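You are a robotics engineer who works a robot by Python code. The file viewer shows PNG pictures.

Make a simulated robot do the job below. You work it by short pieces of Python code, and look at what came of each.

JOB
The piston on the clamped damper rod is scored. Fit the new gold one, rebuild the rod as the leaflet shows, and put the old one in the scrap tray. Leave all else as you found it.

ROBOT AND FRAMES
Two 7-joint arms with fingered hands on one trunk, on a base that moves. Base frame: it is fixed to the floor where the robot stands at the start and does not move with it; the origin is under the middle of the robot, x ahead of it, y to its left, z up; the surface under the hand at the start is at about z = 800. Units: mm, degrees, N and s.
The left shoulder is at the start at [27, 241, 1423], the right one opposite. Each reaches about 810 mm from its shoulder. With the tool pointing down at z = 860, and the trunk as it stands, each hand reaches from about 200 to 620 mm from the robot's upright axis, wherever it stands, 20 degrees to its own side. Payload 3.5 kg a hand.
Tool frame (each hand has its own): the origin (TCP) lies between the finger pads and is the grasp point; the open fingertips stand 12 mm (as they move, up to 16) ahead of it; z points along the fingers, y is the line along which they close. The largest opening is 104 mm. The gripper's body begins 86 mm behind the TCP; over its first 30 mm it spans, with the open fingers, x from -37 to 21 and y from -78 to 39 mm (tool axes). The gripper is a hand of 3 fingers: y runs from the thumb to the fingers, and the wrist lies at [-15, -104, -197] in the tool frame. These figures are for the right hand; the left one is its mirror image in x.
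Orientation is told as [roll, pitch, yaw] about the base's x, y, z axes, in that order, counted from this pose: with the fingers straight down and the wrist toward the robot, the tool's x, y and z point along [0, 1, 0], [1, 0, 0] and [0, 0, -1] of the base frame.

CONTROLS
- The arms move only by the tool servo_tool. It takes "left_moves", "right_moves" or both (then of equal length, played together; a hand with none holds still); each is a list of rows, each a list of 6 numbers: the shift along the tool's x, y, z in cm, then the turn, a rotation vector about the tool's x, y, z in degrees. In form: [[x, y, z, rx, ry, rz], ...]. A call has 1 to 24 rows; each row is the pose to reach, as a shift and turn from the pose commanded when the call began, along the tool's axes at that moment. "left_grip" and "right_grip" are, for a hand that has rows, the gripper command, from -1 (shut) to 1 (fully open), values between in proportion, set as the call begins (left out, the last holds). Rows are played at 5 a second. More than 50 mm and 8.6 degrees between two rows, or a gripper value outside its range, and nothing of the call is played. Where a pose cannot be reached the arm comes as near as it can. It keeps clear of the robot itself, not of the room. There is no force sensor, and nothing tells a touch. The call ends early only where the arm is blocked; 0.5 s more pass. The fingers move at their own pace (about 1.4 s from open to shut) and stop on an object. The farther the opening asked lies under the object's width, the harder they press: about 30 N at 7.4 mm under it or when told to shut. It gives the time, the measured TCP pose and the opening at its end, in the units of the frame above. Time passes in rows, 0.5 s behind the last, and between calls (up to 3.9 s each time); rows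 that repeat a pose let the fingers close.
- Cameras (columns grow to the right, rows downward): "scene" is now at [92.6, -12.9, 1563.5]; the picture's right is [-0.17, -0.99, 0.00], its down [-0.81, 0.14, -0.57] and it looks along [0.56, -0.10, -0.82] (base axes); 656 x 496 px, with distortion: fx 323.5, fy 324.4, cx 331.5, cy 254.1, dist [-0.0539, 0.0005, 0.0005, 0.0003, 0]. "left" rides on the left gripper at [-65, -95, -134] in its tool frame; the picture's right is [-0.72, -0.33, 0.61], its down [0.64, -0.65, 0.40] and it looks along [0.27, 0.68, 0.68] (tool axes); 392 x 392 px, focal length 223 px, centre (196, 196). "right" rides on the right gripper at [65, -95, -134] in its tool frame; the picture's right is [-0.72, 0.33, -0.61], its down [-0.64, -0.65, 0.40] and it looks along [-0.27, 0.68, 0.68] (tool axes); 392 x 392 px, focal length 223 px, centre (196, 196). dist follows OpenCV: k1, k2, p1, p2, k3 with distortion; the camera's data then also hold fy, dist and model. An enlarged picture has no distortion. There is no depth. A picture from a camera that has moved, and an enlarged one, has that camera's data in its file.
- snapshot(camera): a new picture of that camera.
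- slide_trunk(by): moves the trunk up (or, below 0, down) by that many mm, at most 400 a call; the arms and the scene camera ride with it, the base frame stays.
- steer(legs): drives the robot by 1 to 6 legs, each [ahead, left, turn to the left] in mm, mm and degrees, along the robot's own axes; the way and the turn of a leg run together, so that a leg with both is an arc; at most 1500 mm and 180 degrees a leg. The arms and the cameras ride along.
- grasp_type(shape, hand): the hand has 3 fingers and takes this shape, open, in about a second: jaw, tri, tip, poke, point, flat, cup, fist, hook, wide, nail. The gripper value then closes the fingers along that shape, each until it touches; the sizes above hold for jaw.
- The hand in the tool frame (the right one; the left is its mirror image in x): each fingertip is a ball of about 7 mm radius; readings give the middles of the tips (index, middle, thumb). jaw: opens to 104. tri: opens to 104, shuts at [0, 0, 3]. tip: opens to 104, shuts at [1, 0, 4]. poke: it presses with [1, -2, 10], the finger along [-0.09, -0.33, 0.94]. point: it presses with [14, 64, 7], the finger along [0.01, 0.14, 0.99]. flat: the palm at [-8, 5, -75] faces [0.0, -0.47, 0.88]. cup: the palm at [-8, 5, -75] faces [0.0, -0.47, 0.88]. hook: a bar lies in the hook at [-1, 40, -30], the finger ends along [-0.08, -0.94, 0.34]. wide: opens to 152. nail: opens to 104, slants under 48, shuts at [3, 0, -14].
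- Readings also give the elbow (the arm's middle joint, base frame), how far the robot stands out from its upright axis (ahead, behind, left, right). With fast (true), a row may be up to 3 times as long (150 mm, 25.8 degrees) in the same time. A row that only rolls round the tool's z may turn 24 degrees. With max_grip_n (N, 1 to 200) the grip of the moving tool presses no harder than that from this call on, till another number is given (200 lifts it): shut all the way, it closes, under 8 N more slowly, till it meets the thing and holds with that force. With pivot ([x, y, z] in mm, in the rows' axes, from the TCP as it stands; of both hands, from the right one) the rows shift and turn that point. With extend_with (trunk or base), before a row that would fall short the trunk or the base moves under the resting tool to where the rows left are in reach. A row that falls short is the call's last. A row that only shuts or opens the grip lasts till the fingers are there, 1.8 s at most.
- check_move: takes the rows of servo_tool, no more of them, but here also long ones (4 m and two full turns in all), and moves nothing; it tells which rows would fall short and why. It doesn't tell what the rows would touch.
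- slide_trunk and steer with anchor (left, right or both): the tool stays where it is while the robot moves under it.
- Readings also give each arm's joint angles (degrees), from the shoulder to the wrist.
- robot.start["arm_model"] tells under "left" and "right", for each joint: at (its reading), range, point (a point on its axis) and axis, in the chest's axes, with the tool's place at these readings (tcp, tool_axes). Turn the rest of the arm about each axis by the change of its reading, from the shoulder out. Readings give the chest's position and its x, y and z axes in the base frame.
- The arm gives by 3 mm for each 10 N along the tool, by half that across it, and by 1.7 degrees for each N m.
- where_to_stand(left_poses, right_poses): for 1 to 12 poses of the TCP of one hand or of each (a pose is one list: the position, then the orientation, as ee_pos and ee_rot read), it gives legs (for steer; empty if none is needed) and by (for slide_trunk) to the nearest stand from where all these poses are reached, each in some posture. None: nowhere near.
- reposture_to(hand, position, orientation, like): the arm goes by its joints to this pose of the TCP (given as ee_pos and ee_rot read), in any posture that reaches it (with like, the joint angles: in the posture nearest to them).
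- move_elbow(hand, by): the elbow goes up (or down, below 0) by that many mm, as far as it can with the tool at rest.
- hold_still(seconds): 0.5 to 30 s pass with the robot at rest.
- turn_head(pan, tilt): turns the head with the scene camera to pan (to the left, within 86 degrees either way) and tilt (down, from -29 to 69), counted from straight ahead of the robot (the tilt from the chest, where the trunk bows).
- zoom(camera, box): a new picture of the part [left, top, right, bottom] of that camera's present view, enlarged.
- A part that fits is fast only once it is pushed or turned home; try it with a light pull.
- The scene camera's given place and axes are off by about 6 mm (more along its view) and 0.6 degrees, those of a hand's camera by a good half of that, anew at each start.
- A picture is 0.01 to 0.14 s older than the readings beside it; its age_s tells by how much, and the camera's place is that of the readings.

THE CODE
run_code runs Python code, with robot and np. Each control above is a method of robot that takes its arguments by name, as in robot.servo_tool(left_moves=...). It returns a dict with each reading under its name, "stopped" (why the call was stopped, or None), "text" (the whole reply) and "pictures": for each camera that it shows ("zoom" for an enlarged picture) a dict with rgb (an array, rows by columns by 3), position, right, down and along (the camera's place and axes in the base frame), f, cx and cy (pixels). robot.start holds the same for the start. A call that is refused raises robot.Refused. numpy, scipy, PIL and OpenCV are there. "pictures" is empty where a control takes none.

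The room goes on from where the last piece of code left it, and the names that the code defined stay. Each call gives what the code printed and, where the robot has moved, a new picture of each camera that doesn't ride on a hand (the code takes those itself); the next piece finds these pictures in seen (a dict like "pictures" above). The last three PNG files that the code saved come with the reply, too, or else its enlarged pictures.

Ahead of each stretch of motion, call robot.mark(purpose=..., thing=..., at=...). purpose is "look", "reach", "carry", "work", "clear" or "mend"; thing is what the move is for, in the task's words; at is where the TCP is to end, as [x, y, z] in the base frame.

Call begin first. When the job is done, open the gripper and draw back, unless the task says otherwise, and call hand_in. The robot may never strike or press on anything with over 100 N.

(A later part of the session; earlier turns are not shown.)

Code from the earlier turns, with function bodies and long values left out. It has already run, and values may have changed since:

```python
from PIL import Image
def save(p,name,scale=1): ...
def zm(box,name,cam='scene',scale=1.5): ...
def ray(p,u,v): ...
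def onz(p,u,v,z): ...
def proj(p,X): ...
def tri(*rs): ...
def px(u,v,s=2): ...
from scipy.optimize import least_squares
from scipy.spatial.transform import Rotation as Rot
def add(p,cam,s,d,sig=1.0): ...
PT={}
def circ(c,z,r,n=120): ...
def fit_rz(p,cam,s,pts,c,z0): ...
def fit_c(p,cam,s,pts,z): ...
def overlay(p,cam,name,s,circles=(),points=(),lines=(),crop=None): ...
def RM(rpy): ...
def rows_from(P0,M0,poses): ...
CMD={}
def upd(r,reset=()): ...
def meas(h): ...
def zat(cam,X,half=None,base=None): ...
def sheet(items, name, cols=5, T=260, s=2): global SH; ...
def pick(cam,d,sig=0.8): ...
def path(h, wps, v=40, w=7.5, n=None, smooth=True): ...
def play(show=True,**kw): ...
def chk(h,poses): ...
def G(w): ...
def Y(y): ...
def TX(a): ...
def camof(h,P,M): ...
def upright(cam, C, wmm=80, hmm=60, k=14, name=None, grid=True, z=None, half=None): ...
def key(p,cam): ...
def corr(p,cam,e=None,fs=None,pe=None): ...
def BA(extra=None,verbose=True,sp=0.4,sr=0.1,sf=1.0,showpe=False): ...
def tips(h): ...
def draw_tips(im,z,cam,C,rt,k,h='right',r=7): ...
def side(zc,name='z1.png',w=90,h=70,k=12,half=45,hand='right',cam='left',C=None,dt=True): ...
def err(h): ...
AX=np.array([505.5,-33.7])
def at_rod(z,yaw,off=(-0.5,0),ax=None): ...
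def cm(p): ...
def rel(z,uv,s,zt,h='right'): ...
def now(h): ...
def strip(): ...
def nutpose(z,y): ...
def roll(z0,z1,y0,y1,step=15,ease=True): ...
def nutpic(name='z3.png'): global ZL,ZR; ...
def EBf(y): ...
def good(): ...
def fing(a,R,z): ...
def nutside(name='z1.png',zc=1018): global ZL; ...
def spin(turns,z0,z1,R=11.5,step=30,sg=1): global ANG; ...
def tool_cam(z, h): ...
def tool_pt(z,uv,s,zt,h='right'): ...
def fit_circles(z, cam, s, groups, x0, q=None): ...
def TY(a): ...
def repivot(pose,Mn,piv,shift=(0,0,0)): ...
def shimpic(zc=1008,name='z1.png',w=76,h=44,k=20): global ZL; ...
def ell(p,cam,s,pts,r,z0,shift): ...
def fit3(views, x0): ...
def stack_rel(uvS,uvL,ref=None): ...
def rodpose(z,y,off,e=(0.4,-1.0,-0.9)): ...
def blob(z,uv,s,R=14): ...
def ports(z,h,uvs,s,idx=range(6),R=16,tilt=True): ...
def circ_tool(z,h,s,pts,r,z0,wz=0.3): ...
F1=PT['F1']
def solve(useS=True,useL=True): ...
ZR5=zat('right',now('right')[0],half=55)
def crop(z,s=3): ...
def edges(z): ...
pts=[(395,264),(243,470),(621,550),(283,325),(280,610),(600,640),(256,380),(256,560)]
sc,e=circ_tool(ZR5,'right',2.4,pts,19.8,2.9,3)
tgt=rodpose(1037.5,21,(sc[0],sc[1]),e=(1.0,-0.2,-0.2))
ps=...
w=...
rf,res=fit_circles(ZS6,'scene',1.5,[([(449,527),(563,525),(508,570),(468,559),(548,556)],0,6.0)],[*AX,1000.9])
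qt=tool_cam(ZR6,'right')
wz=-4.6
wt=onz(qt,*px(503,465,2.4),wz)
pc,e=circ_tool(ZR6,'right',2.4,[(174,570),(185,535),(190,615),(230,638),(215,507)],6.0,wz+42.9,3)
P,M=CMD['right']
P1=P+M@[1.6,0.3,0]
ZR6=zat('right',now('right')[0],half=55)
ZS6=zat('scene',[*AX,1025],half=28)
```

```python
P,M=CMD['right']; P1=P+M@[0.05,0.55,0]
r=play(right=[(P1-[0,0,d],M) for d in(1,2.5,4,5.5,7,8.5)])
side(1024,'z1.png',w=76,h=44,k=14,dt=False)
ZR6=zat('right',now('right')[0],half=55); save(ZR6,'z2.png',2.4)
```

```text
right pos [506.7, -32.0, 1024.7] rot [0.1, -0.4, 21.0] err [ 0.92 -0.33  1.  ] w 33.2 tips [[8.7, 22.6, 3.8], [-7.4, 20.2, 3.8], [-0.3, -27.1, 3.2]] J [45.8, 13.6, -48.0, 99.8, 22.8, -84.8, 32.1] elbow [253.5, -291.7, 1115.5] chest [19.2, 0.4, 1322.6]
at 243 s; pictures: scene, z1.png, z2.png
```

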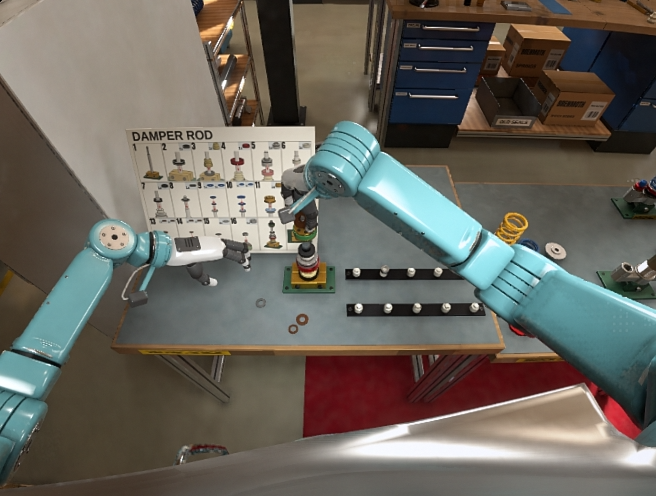

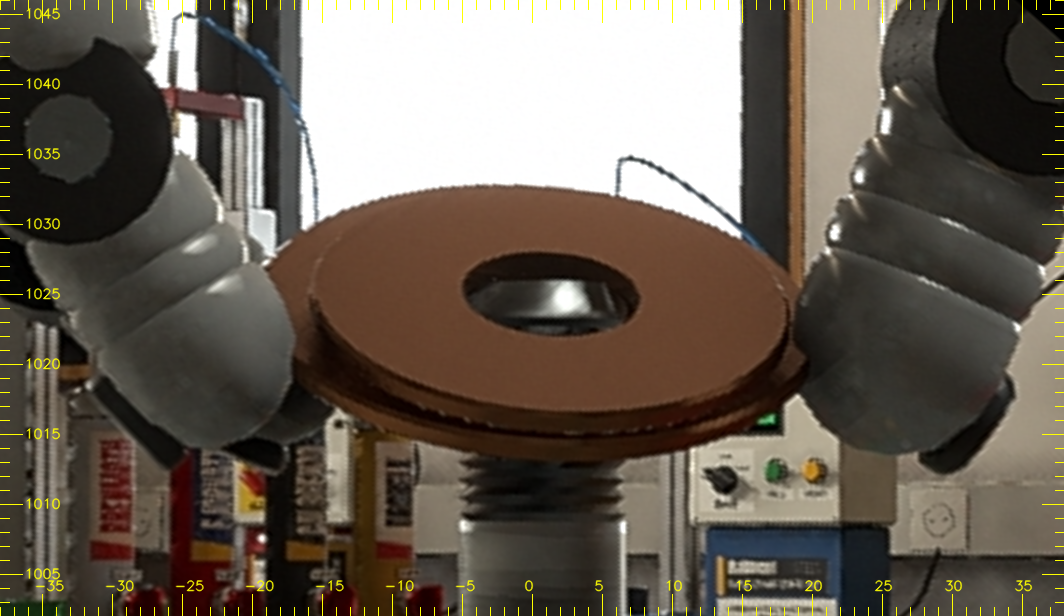

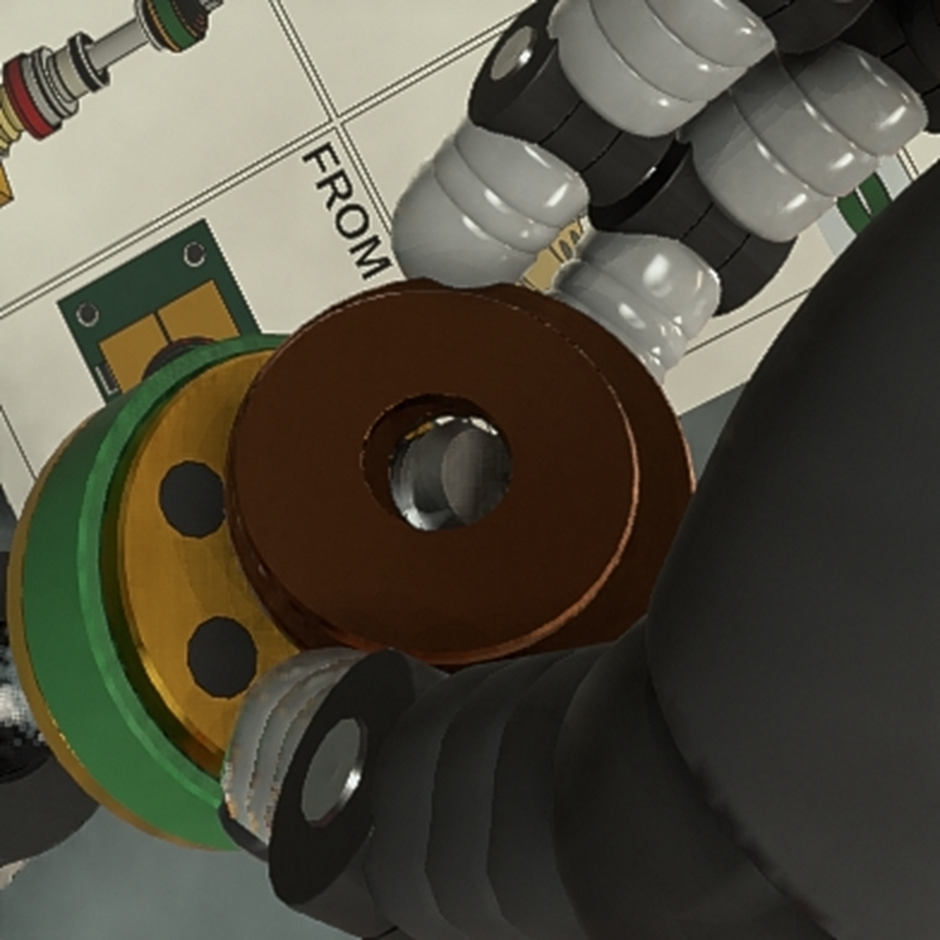

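```python
ZLa=zat('left',[*AX,1022],half=33); im=upright('left',[*PT['rod'][:2],1022],50,30,22,z=ZLa)[0]; Image.fromarray(im).save('z1.png')
ZRa=zat('right',[*AX,1024],half=36); save(ZRa,'z2.png',2.6)
ZSa=zat('scene',[*AX,1020],half=22); save(ZSa,'z3.png',1.6)
```

```text
at 243 s; pictures: z1.png, z2.png, z3.png
```

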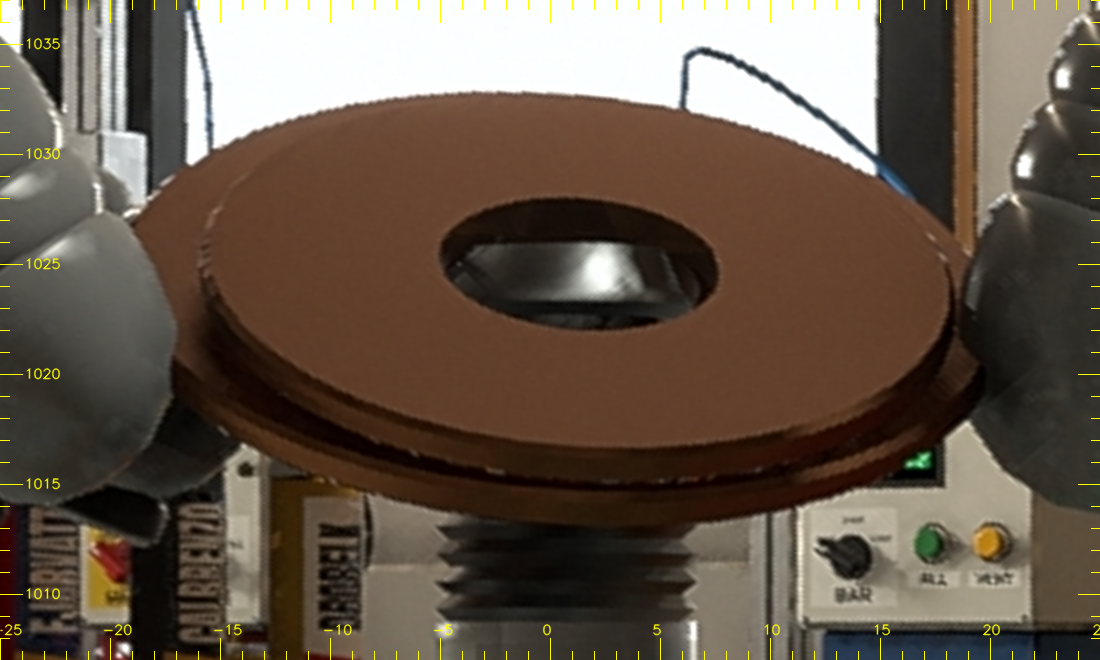

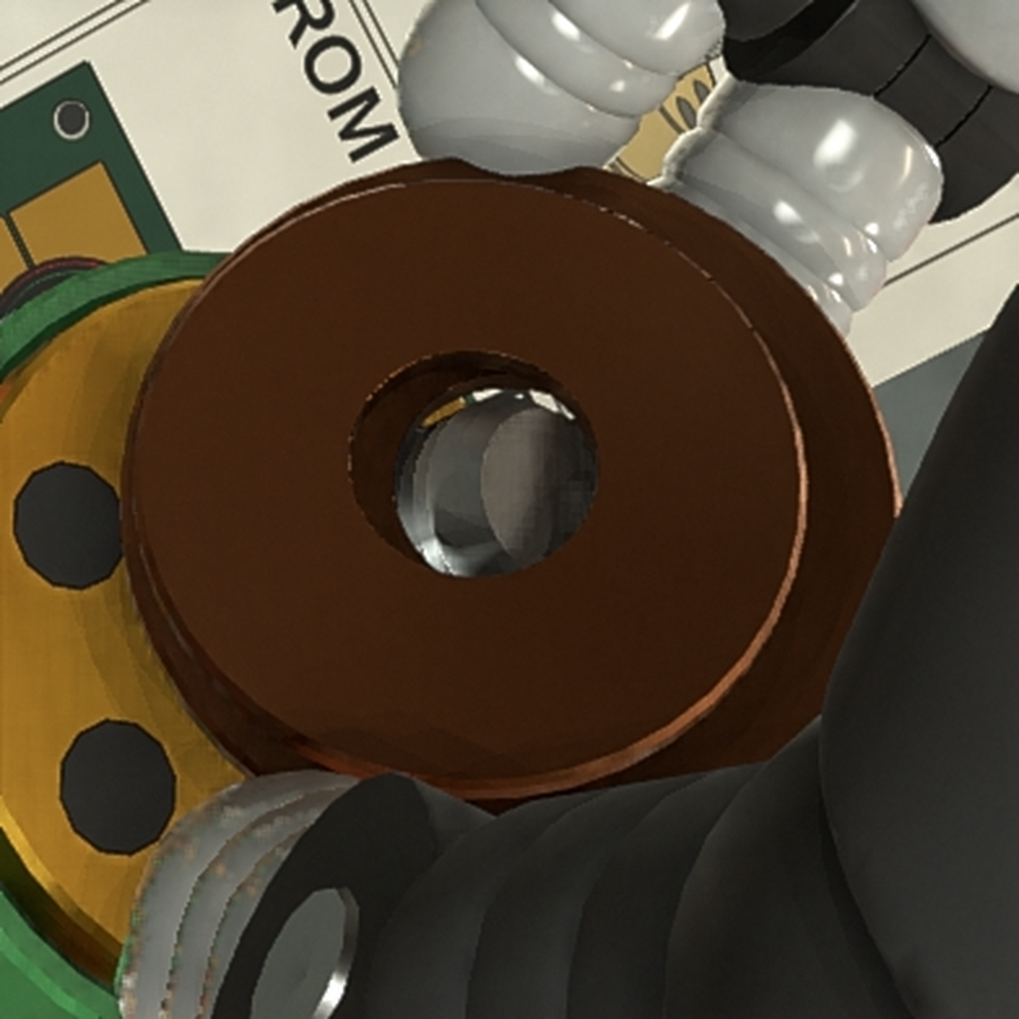

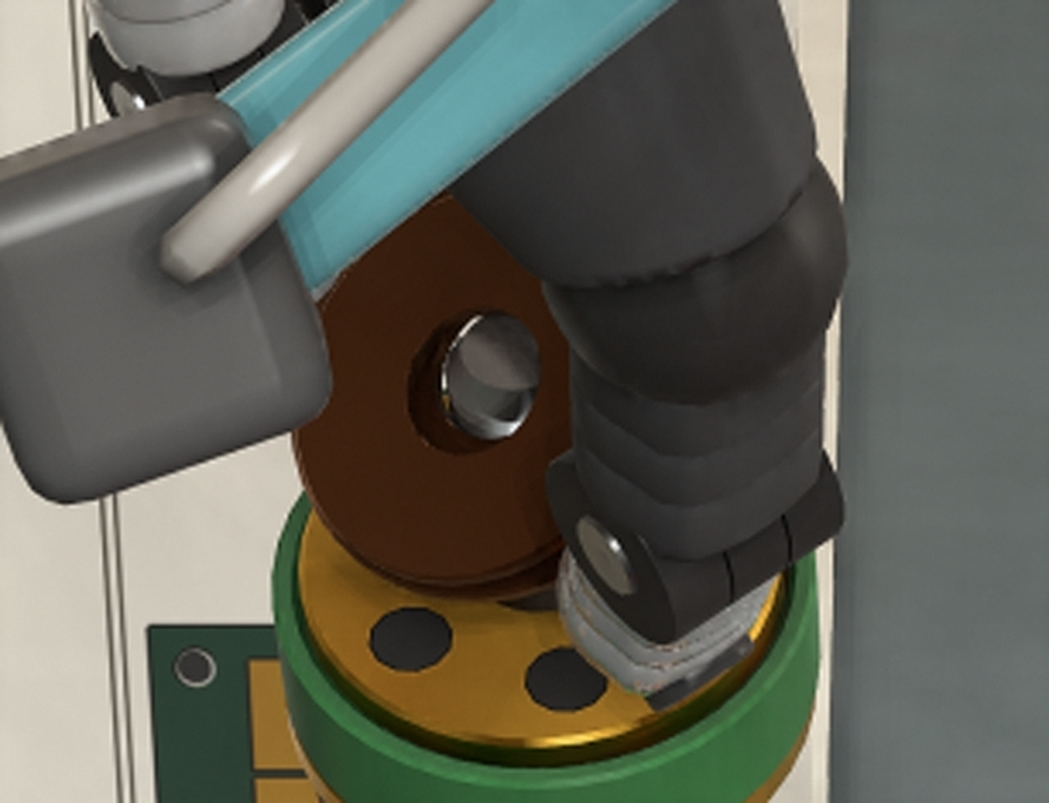

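```python
ql=corr(ZLa,'left'); C=np.array([*PT['rod'][:2],1022.]); _,_,rt=upright('left',C,50,30,22,z=ZLa)
def lray(u,v):
    X=C+rt*(u-550)/22+np.array([0,0,1.])*(330-v)/22; d=X-ql['position']; return ql['position'],d/np.linalg.norm(d)
RT=np.array([*AX,1027.1])
o,d=lray(567,242); shl=(o+d*((RT-o)@d))-RT
qr=corr(ZRa,'right'); rc,res=fit_circles(ZRa,'right',2.6,[([(482,485),(500,425),(505,545),(540,407),(487,450),(488,515)],0,4.3)],RT); shr=rc-RT; print(shl,shr,res)
qs=corr(ZSa,'scene'); rc,res=fit_circles(ZSa,'scene',1.6,[([(457,345),(470,378),(505,392),(535,383)],0,4.3)],RT); shs=rc-RT; print(shs,res)
L=lambda pts:[(lray(*p)[0]-shl,lray(*p)[1]) for p in pts]
R_=lambda pts:[(ray(qr,*px(*p,2.6))[0]-shr,ray(qr,*px(*p,2.6))[1]) for p in pts]
S_=lambda pts:[(ray(qs,*px(*p,1.6))[0]-shs,ray(qs,*px(*p,1.6))[1]) for p in pts]
def fitdisc(groups,x0):
    def f(x):
        n=np.array([x[3],x[4],1.]); n/=np.linalg.norm(n); out=[]
        for rays,r in groups:
            for o,d in rays:
                X=o+d*((x[:3]-o)@n)/(d@n); out.append(np.linalg.norm(X-x[:3])-r)
        return out
    so=least_squares(f,x0); n=np.array([*so.x[3:],1]); return so.x[:3],n/np.linalg.norm(n),np.abs(so.fun).max()
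M=CMD['right'][1]
c2,n2,e=fitdisc([(R_([(135,470),(800,480),(450,181),(470,778),(250,250),(700,268),(718,678),(240,715)])+L([(205,262),(950,295),(580,447),(370,408),(800,418)])+S_([(450,582),(360,545),(300,440),(530,562)]),16.7),
  (R_([(350,455),(597,465),(470,350),(470,576)])+L([(441,255),(719,273),(575,198),(585,330)])+S_([(408,390),(465,453),(490,311),(538,350)]),6.3)],[*RT,-.2,.5])
print('shim2 top',M.T@(c2-RT),M.T@n2,np.degrees(np.arccos(n2[2])),e)
def f(x):
    c=c2-n2*1.75+np.array([x[0],x[1],-(n2[0]*x[0]+n2[1]*x[1])/n2[2]]); out=[]
    for rays,r in[(R_([(897,510),(843,342),(760,242),(400,164),(125,490)])+L([(580,490),(350,462),(800,470)]),19.7),(R_([(397,480),(425,415),(490,388)])+S_([(442,380),(455,330),(470,425)]),6.3)]:
        for o,d in rays:
            X=o+d*((c-o)@n2)/(d@n2); out.append(np.linalg.norm(X-c)-r)
    return out
so=least_squares(f,[0,0]); x=so.x; c1=c2-n2*1.75+np.array([x[0],x[1],-(n2[0]*x[0]+n2[1]*x[1])/n2[2]]); print('shim1 top',M.T@(c1-RT),so.fun.round(2))
print('TCP rel. rod top (tool axes)',-onz(tool_cam(ZRa,'right'),*px(545,482,2.6),-2.6),M.T@(now('right')[0]-shr-RT))
```

```text
[-0.73 -0.37 -1.08] [ 0.38 -0.08  0.  ] [ 0.   -0.01  0.03  0.08 -0.08  0.05]
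[-0.34  0.96  0.  ] [-0.   -0.09  0.16 -0.12]
shim2 top [ 3.91 -0.62  1.2 ] [ 0.53 -0.06 -0.85] 31.92304392554934 0.7653860620681208
shim1 top [ 0.94 -0.04  1.38] [-0.45 -0.23  0.35  0.69  0.08  0.03  0.84  0.11 -0.01  0.07 -0.35 -0.87
 -0.49 -0.95]
TCP rel. rod top (tool axes) [-0.32  1.32  2.6 ] [0.07 1.81 2.93]
at 243 s; pictures: none, as the robot has not moved
```

```python
P,M=CMD['right']; M21=M.copy()
rv=np.cross(n2,[0,0,1]); ang=np.degrees(np.arcsin(np.linalg.norm(rv))); rv/=np.linalg.norm(rv)
PIV=np.array([-2.0,0,1.6])-np.array([0.0,1.5,2.8])      # pivot in the tool frame
LV0=(P.copy(),M.copy())
def lev(a,shift=(0,0,0)): return repivot(LV0,Rot.from_rotvec(rv*np.radians(a)).as_matrix()@LV0[1],PIV,M21@np.array(shift,float))
chk('right',[lev(a) for a in(8,16,24,32)])
robot.mark(purpose='mend',thing='brown shims',at=lev(ang)[0].round(0).tolist())
r=play(right=[lev(a) for a in(1.5,4,7,10,12)])
def look3():
    global ZLa,ZRa,ZSa
    ZLa=zat('left',[*AX,1022],half=33); im=upright('left',[*PT['rod'][:2],1022],50,30,22,z=ZLa)[0]; Image.fromarray(im).save('z1.png')
    ZRa=zat('right',[*AX,1024],half=36); save(ZRa,'z2.png',2.6)
    ZSa=zat('scene',[*AX,1020],half=22); save(ZSa,'z3.png',1.6)
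look3()
```

```text
every row is in reach
right fingertips at the last pose, as now bent (base frame): [[524.0, -15.0, 1025.0], [526.0, -29.0, 1017.0], [481.0, -40.0, 1025.0]]
right pos [506.6, -32.7, 1027.0] rot [11.8, 1.0, 21.0] err [ 0.92 -1.22  2.9 ] w 33.2 tips [[8.7, 22.6, 3.8], [-7.4, 20.2, 3.8], [0.6, -25.8, 2.9]] J [43.2, 15.1, -41.2, 98.1, 32.9, -80.1, 30.4] elbow [245.8, -303.6, 1109.0] chest [19.5, 0.5, 1322.5]
at 244 s; pictures: scene, z1.png, z2.png, z3.png
```

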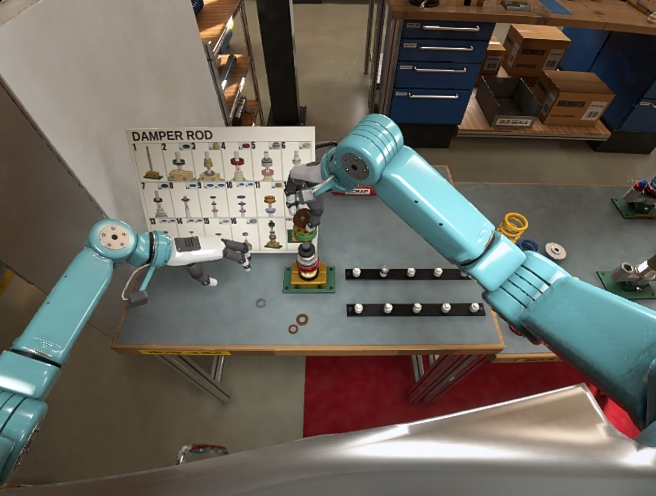

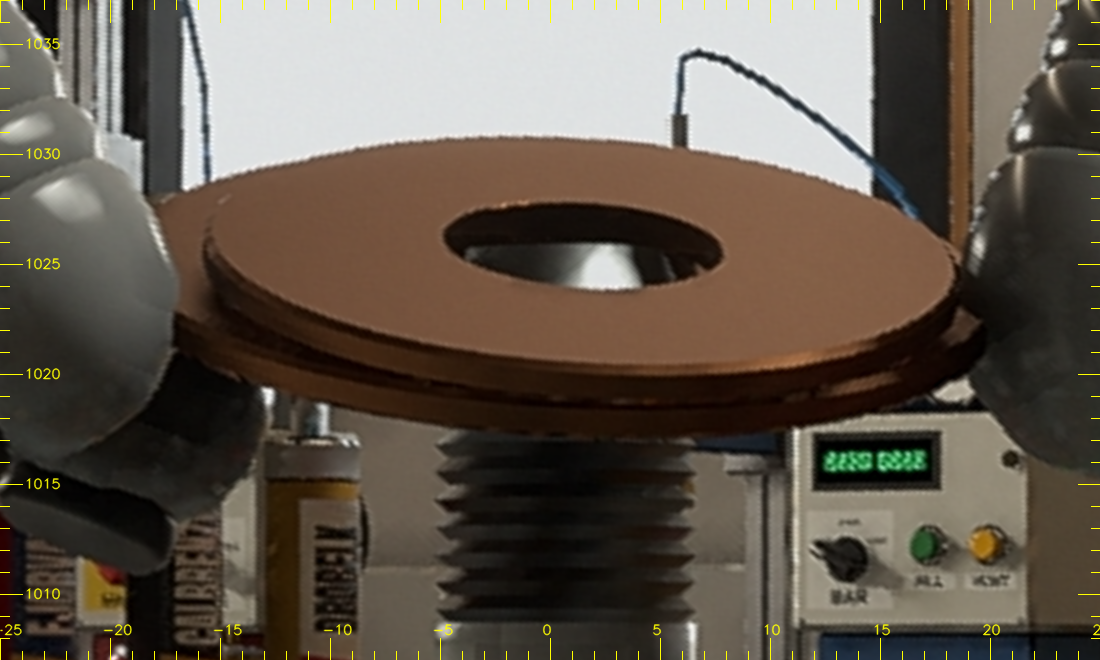

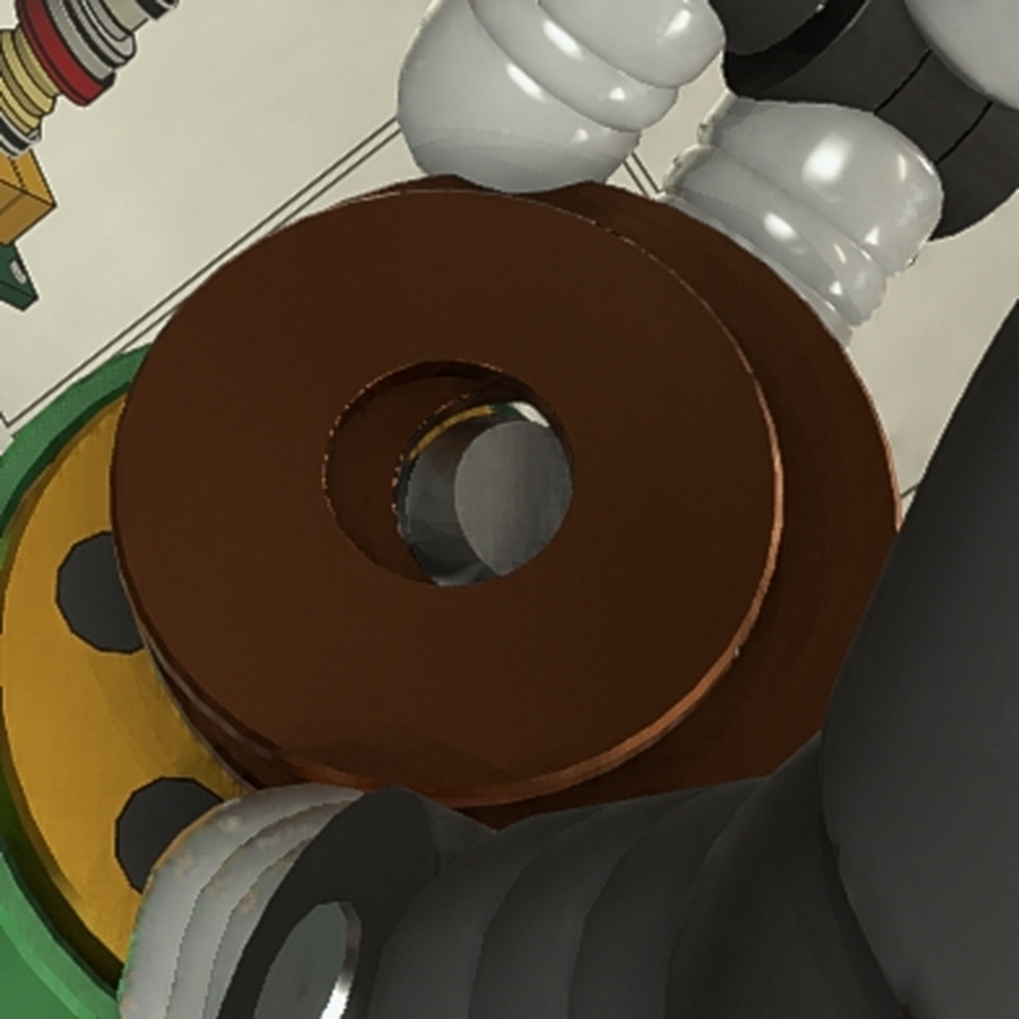

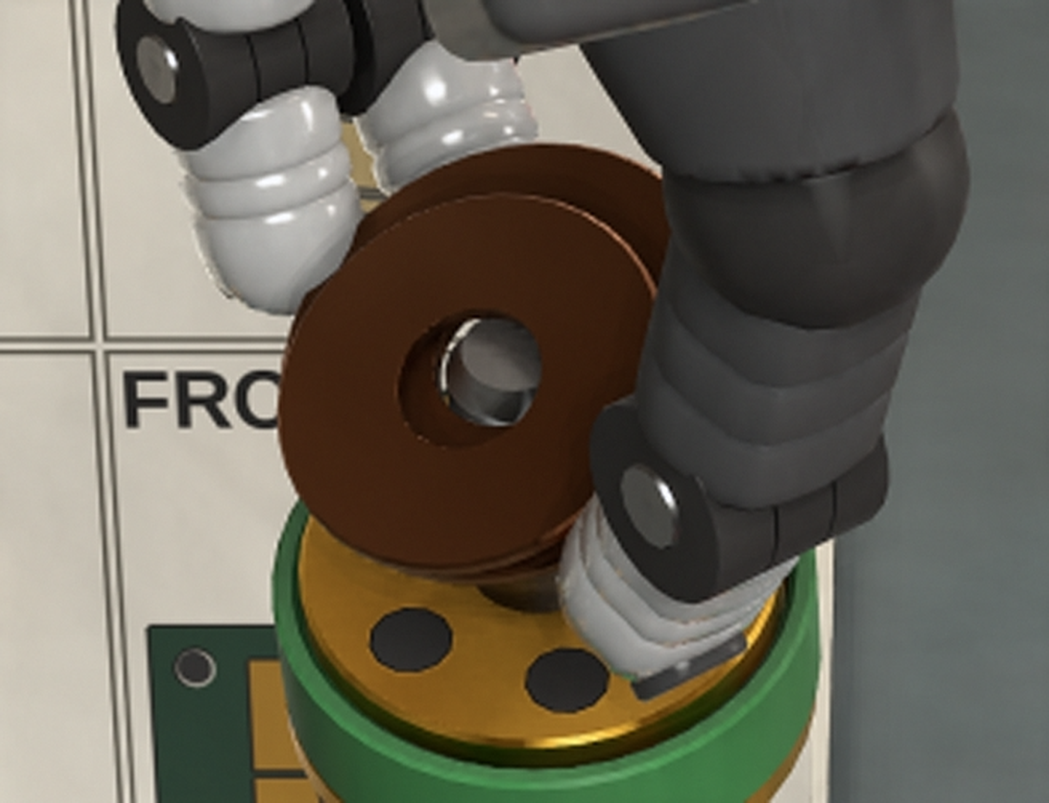

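```python
def setup(lrod=(567,242)):
    global ql,rt,shl,qr,qs
    ql=corr(ZLa,'left'); _,_,rt=upright('left',C,50,30,22,z=ZLa); o,d=lray(*lrod); shl=(o+d*((RT-o)@d))-RT
    qr=corr(ZRa,'right'); qs=corr(ZSa,'scene')
setup((566,243))
rc,res=fit_circles(ZRa,'right',2.6,[([(455,490),(470,440),(510,421),(470,548),(500,574),(550,428)],0,4.3)],RT); shr=rc-RT; print(shr,res)
c2,n2,e=fitdisc([(R_([(114,480),(775,490),(430,191),(450,790),(230,268),(680,282),(700,685),(215,722)])+L([(208,240),(952,270),(600,365),(370,330),(820,345)])+S_([(440,566),(330,522),(282,410),(500,195),(620,245),(360,260)]),16.7),
  (R_([(325,470),(573,475),(445,361),(450,585)])+L([(445,238),(723,256),(570,202),(595,290)])+S_([(399,385),(460,446),(480,309),(541,365)]),6.3)],[*RT,-.2,.3])
print('shim2 top',M21.T@(c2-RT),M21.T@n2,np.degrees(np.arccos(n2[2])),e)
c1,n1,e=fitdisc([(R_([(896,520),(847,350),(760,252),(420,178),(250,785),(600,187)])+L([(600,408),(350,385),(820,395)])+S_([(540,145),(640,170),(400,195)]),19.7),(R_([(394,490),(420,425),(480,395)])+S_([(441,370),(452,330),(462,415)]),6.3)],[*RT,-.2,.3])
print('shim1 top',M21.T@(c1-RT),M21.T@n1,np.degrees(np.arccos(n1[2])),e)
```

```text
[-0.78 -0.33  0.  ] [-0.15  0.05  0.05  0.12  0.06  0.05]
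shim2 top [ 4.23 -0.83  0.33] [ 0.36 -0.05 -0.93] 21.534373783628276 0.6287144434463059
shim1 top [0.01 0.68 1.66] [ 0.33 -0.06 -0.94] 19.777340651798188 0.6612664878940571
at 244 s; pictures: none, as the robot has not moved
```

```python
Pn,Mn=now('right'); Pt=Pn-shr
PIV2=Mn.T@(RT+M21@[-2.3,0,0]-Pt); print(PIV2)
S1T=Mn.T@(RT+M21@[0.3,0.3,1.4]-Pt); S2T=Mn.T@(c2-Pt); print(S1T,S2T)
nn=(n1+n2)/np.linalg.norm(n1+n2); rv=np.cross(nn,[0,0,1]); ang=np.degrees(np.arcsin(np.linalg.norm(rv))); rv/=np.linalg.norm(rv); print(ang)
LV1=CMD['right']
def lev(a,shift=(0,0,0)): return repivot(LV1,Rot.from_rotvec(rv*np.radians(a)).as_matrix()@LV1[1],PIV2,M21@np.array(shift,float))
ps=[lev(1.5,(.2,0,0)),lev(4,(.5,0,0)),lev(7.5,(.8,0,0)),lev(11,(.9,0,-.2)),lev(14.5,(.9,0,-1.2)),lev(18,(.8,0,-2.5)),lev(ang,(.7,0,-4)),lev(ang,(.7,0,-5))]
r=play(right=ps)
look3()
```

```text
[-1.43 -1.9  -2.8 ]
[ 0.83 -1.58 -0.9 ] [ 4.88 -2.74 -1.12]
20.651181086349393
right pos [505.8, -29.6, 1031.2] rot [32.5, 3.8, 21.8] err [0.75 0.56 1.34] w 32.3 tips [[8.7, 22.6, 3.8], [-8.6, 18.9, 3.6], [0.6, -25.8, 2.9]] J [39.8, 15.5, -30.9, 91.2, 51.5, -74.1, 25.3] elbow [231.8, -305.9, 1100.1] chest [19.6, 0.5, 1322.5]
at 246 s; pictures: scene, z1.png, z2.png, z3.png
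```

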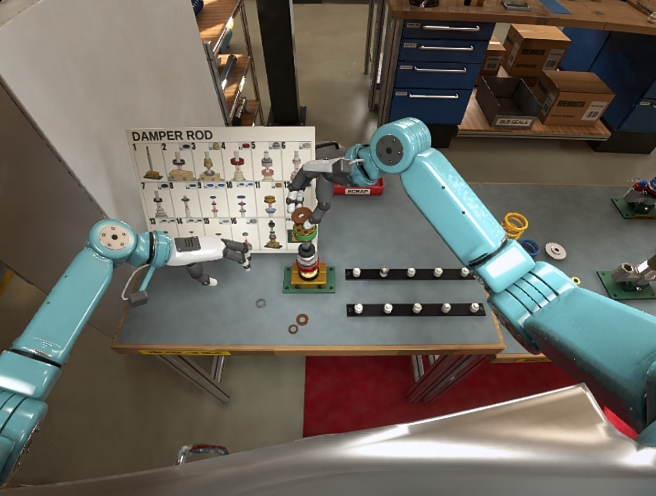

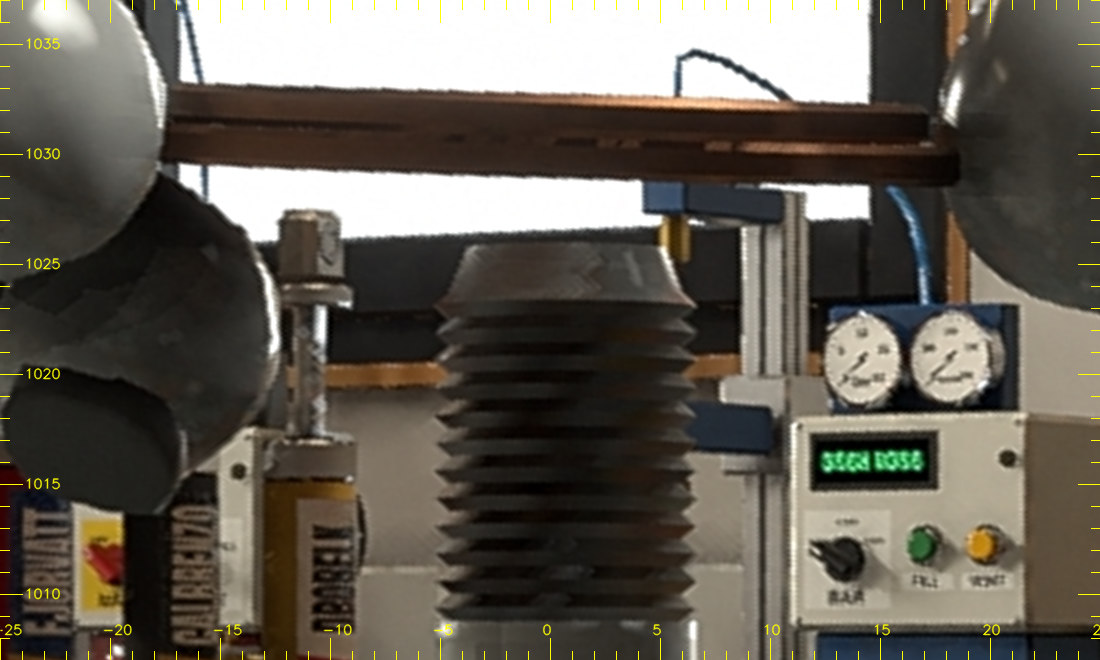

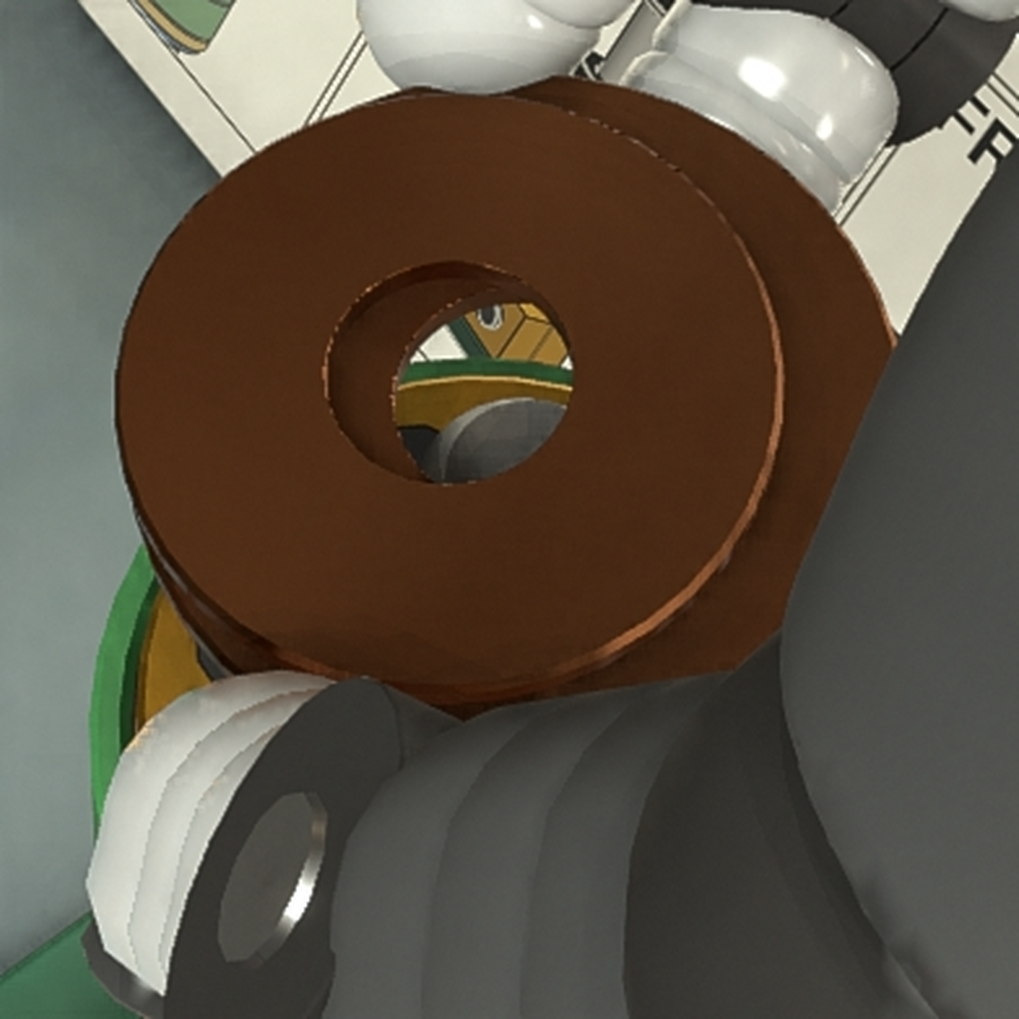

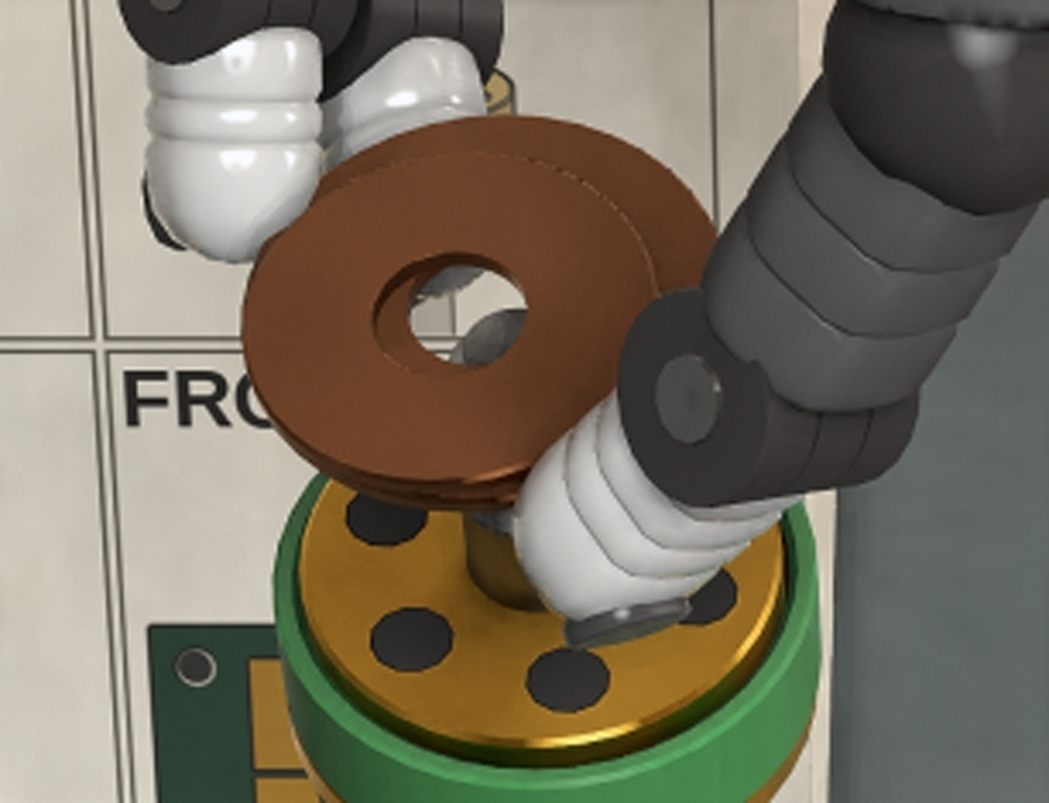

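```python
setup((566,243))
rc,res=fit_circles(ZRa,'right',2.6,[([(445,470),(462,430),(495,405),(535,398),(565,403)],0,4.3)],RT); shr=rc-RT; print(shr,res)
c2,n2,e=fitdisc([(R_([(118,390),(778,390),(440,96),(450,683),(225,177),(680,176),(700,585),(215,610)])+L([(565,98),(300,90),(850,106)])+S_([(430,481),(310,450),(244,330),(490,152),(620,210),(655,290)]),16.7),
  (R_([(325,375),(574,375),(450,261),(450,484)])+S_([(374,318),(450,378),(455,252),(528,312)]),6.3)],[RT[0],RT[1],1034,0.02,.02])
print('shim2 top',M21.T@(c2-RT),M21.T@n2,np.degrees(np.arccos(n2[2])),e)
def shim1(rays_out,rays_in):
    def cc(x): return c2-n2*1.75+np.array([x[0],x[1],-(n2[0]*x[0]+n2[1]*x[1])/n2[2]])
    def f(x):
        c=cc(x); out=[]
        for rays,r in[(rays_out,19.8),(rays_in,6.3)]:
            for o,d in rays:
                X=o+d*((c-o)@n2)/(d@n2); out.append(np.linalg.norm(X-c)-r)
        return out
    so=least_squares(f,[0,0]); return cc(so.x),so.fun.round(2)
c1,res=shim1(R_([(890,340),(838,222),(740,130),(570,78),(240,675)])+S_([(520,116),(640,155),(705,215),(390,138)]),R_([(392,390),(420,325),(490,290)])+S_([(410,320),(425,283),(430,355)]))
print('shim1 top',M21.T@(c1-RT),res,'offset',M21.T@(c2-c1))
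Pn,Mn=now('right'); Pt=Pn-shr; S1T=Mn.T@(c1-Pt); S2T=Mn.T@(c2-Pt); NT=Mn.T@n2; print(S1T,S2T,NT,Pt-CMD['right'][0])
```

```text
[ 1.02 -0.1   0.  ] [ 0.15 -0.06 -0.09 -0.02  0.15]
shim2 top [ 4.84  0.6  -6.22] [ 0.09 -0.03 -1.  ] 5.274033641346061 0.5272229756645288
shim1 top [ 1.44  1.24 -4.78] [-0.24  0.13  0.39  0.09  0.21  0.2  -0.13  0.16  0.13  0.35  0.51  0.26
 -0.39 -0.76 -0.19] offset [ 3.4  -0.64 -1.44]
[-1.65  0.59 -0.5 ] [ 1.97 -0.09  0.16] [ 0.61 -0.09 -0.79] [-0.05 -0.42  2.52]
at 246 s; pictures: none, as the robot has not moved
```

```python
P,M=CMD['right']; rv=np.cross(n2,[0,0,1]); rv/=np.linalg.norm(rv); MLV=Rot.from_rotvec(rv*np.radians(4.5)).as_matrix()@M
DOFF=(c2-c1)*[1,1,0]; DOFF/=np.linalg.norm(DOFF)
tgt=F1+[0,0,5.3]-1.5*DOFF-MLV@S1T-[0.7,0.3,1.0]
ps=path('right',[(P+[0,-25,7],MLV),([504,-105,1000],MLV),(tgt+[0,2,45],MLV),(tgt,MLV)],v=22)
print(len(ps)); print(np.array([p for p,_ in ps]).round(0)); chk('right',ps)
robot.mark(purpose='mend',thing='brown shims',at=tgt.round(0).tolist())
r=play(right=ps)
def lookpeg():
    global ZLa,ZRa,ZSa
    ZLa=zat('left',F1,half=33); save(ZLa,'z1.png',2.6)
    ZRa=zat('right',F1+[0,0,2],half=40); save(ZRa,'z2.png',2.6)
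    ZSa=zat('scene',F1,half=20); save(ZSa,'z3.png',1.6)
lookpeg()
```

```text
16
[[ 505.  -33. 1031.]
 [ 505.  -42. 1035.]
 [ 505.  -56. 1037.]
 [ 505.  -75. 1030.]
 [ 504.  -93. 1015.]
 [ 504. -106.  999.]
 [ 503. -115.  982.]
 [ 502. -124.  963.]
 [ 501. -132.  942.]
 [ 501. -138.  921.]
 [ 500. -142.  899.]
 [ 500. -145.  878.]
 [ 500. -146.  858.]
 [ 500. -147.  843.]
 [ 500. -147.  834.]
 [ 500. -147.  831.]]
every row is in reach
right fingertips at the last pose, as now bent (base frame): [[519.0, -130.0, 831.0], [519.0, -145.0, 821.0], [476.0, -155.0, 831.0]]
right pos [500.6, -145.9, 830.6] rot [36.7, 5.3, 22.2] err [0.99 1.38 0.03] w 32.2 tips [[8.7, 22.6, 3.8], [-8.6, 18.9, 3.6], [0.6, -25.8, 2.9]] J [31.5, 16.9, -22.0, 52.9, 71.4, -57.2, -20.8] elbow [205.3, -315.1, 1079.3] chest [19.5, 0.4, 1322.5]
at 249 s; pictures: scene, z1.png, z2.png, z3.png
```

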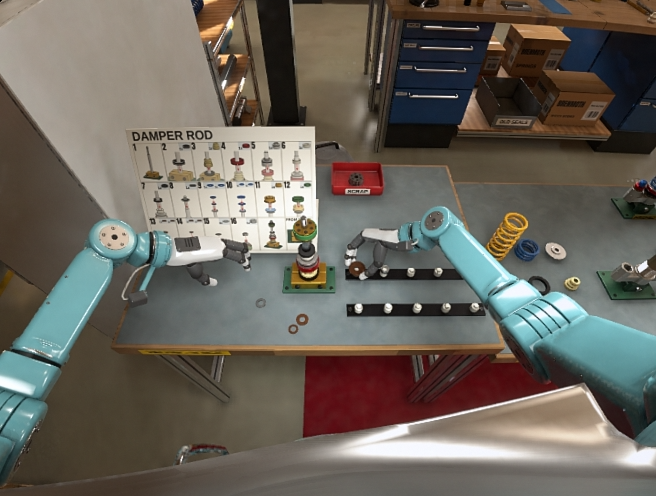

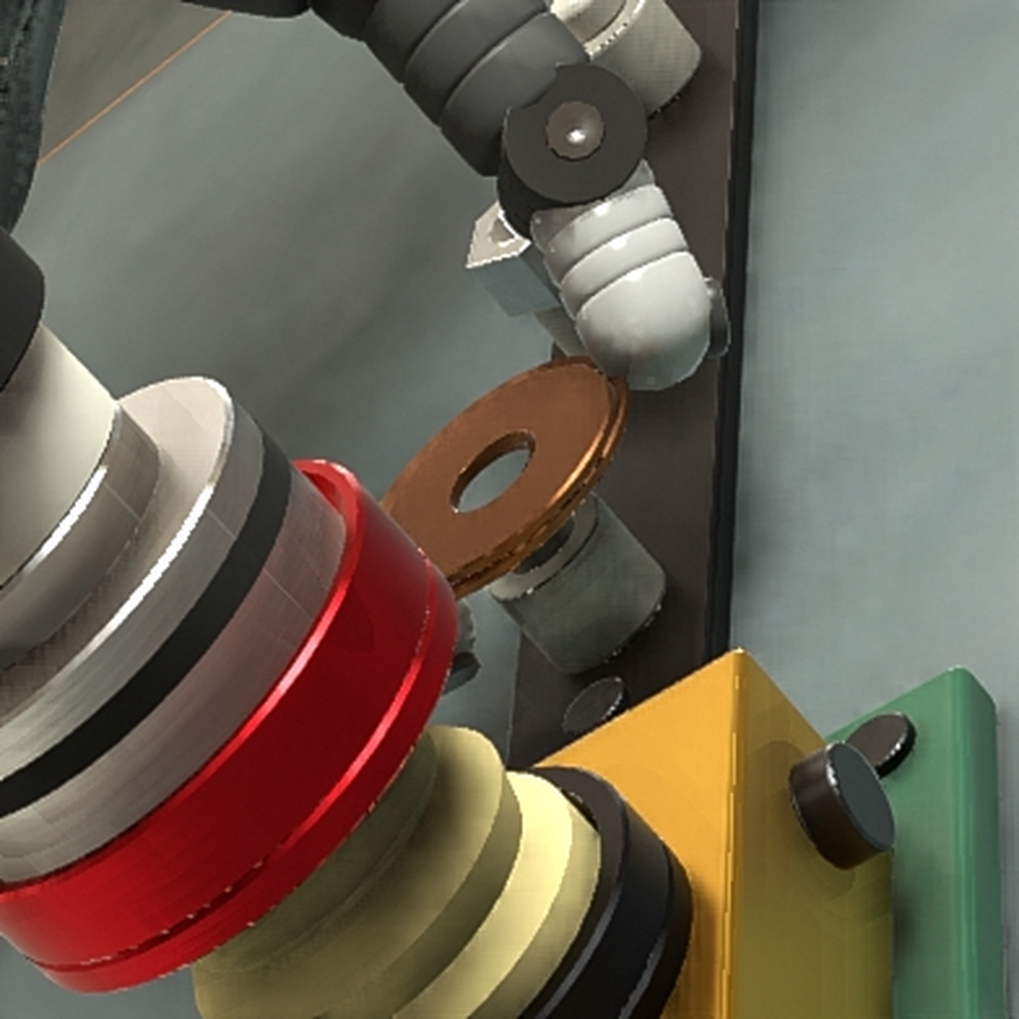

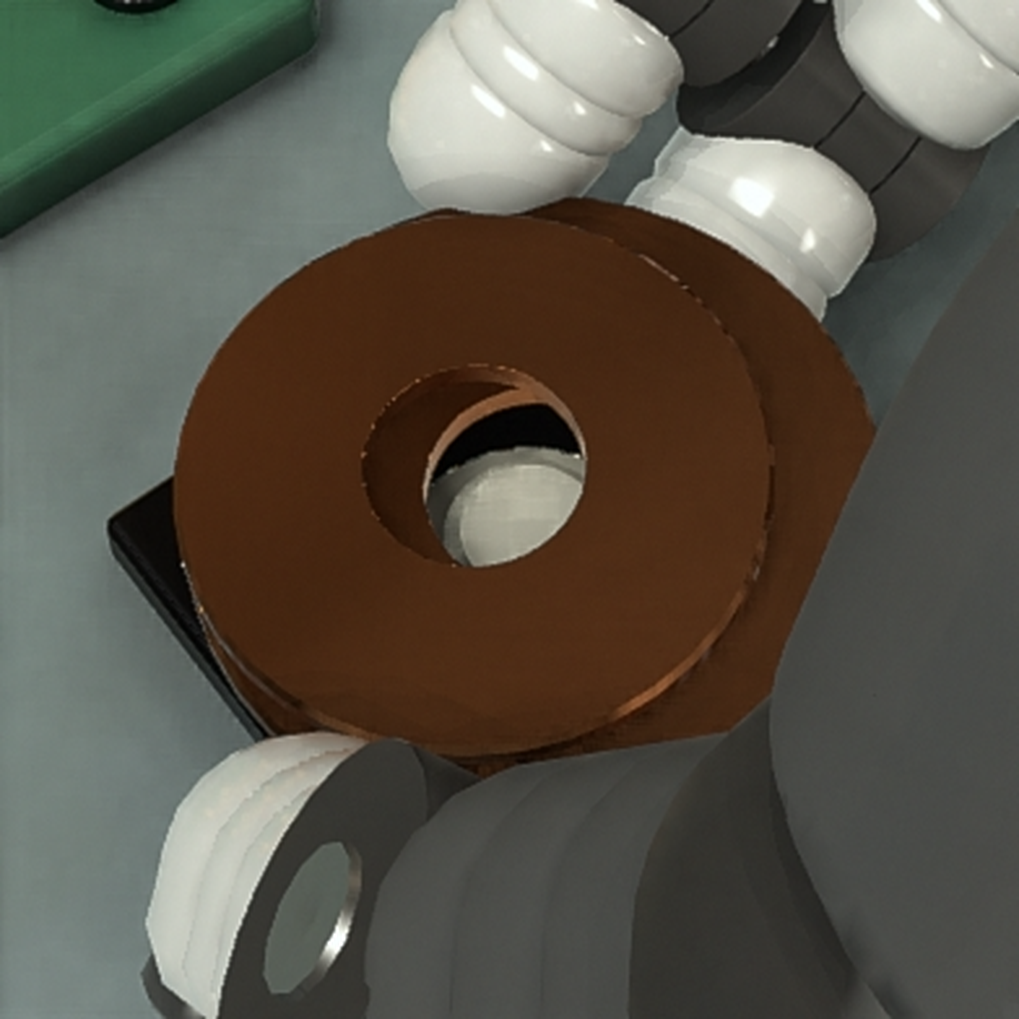

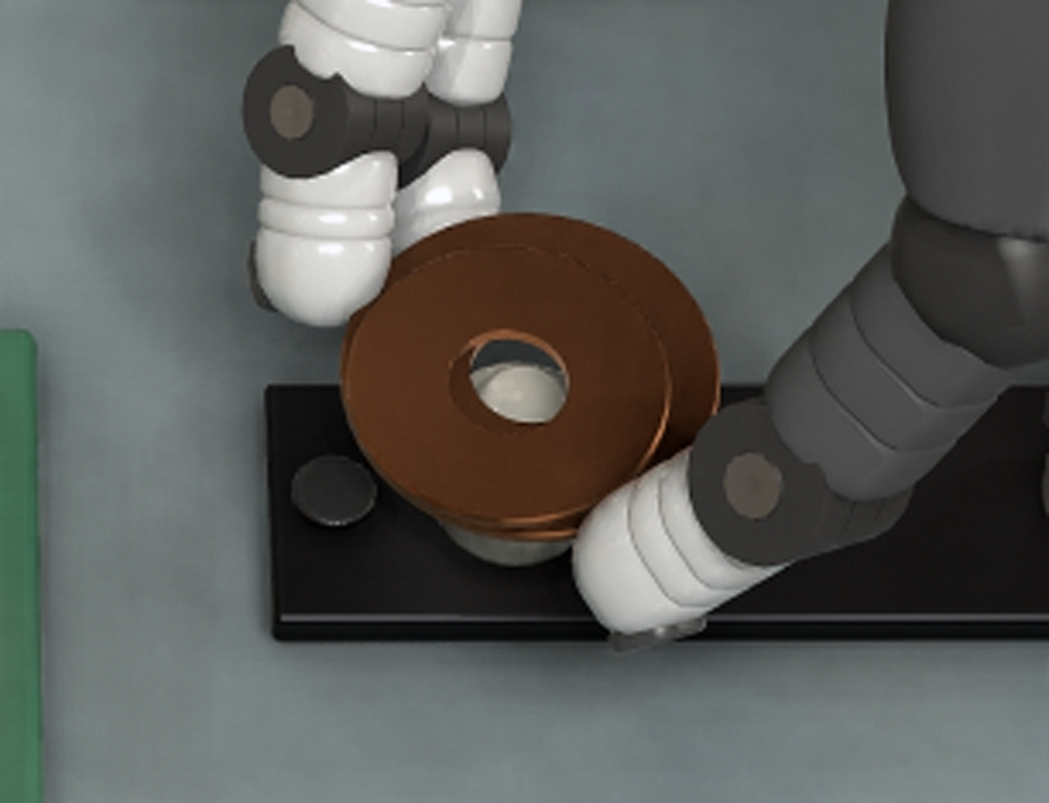

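```python
def tie(q,uv,s,X):
    o,d=ray(q,*px(*uv,s)); return (o+d*((X-o)@d))-X
ql=corr(ZLa,'left'); qr=corr(ZRa,'right'); qs=corr(ZSa,'scene')
shl=tie(ql,(543,544),2.6,F1-[0,0,6.3])
rc,res=fit_circles(ZRa,'right',2.6,[([(459,520),(475,485),(520,465),(565,475),(470,555)],0,3.9)],F1); shr=rc-F1; print(res)
rc,res=fit_circles(ZSa,'scene',1.6,[([(485,398),(565,398),(524,367),(497,377),(552,376)],0,3.9)],F1); shs=rc-F1; print(res,shl,shr,shs)
Lp=lambda pts:[(ray(ql,*px(*p,2.6))[0]-shl,ray(ql,*px(*p,2.6))[1]) for p in pts]
c2,n2,e=fitdisc([(R_([(178,480),(768,480),(480,215),(480,748),(270,292),(680,285),(700,655),(260,672)])+Lp([(612,400),(560,495),(470,570),(570,364),(440,435)])+S_([(346,385),(668,385),(510,247),(505,522),(400,480),(620,285)]),16.7),
  (R_([(364,465),(587,465),(475,364),(475,566)])+Lp([(452,505),(534,435),(478,452),(510,490)])+S_([(450,380),(570,380),(510,329),(510,433)]),6.3)],[F1[0],F1[1],833,0.02,.02])
print('shim2 top',M21.T@(c2-F1),M21.T@n2,np.degrees(np.arccos(n2[2])),e)
c1,res=shim1(R_([(872,420),(825,325),(730,240),(570,198),(265,725)])+S_([(530,213),(650,255),(718,375),(400,258)]),R_([(425,490),(450,425),(520,388)])+S_([(470,375),(480,345),(490,410)]))
print('shim1 top',M21.T@(c1-F1),res,'offset',M21.T@(c2-c1))
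```

```text
[ 0.05  0.03 -0.06  0.02 -0.06]
[ 0.38  0.29 -0.05 -0.02  0.11] [-0.28 -0.05 -0.06] [ 0.75 -0.52  0.  ] [ 0.48 -0.12  0.  ]
shim2 top [ 3.02 -0.79 -6.64] [ 0.07 -0.01 -1.  ] 3.8499405106807374 0.7835427003204707
shim1 top [-0.21 -0.05 -5.11] [ 0.42  0.42  0.48  0.02  0.36 -0.33 -0.62 -0.19 -0.34 -0.27 -0.17  0.02
  0.1  -0.13  0.11] offset [ 3.23 -0.74 -1.53]
at 249 s; pictures: none, as the robot has not moved
```

```python
P,M=CMD['right']; P1=P+M21@[-1.15,0.3,0]
r=play(right=[(P1-[0,0,d],M) for d in(1,2.5,4,5.5,6.8)])
lookpeg()
```

```text
right pos [500.3, -147.6, 824.9] rot [36.7, 5.3, 22.2] err [-0.01  0.64  1.13] w 32.2 tips [[8.8, 22.6, 4.0], [-8.6, 18.9, 3.6], [0.6, -25.8, 2.9]] J [31.9, 16.5, -21.7, 50.8, 72.0, -56.8, -22.6] elbow [202.3, -316.8, 1079.8] chest [19.5, 0.6, 1322.6]
at 251 s; pictures: scene, z1.png, z2.png, z3.png
```

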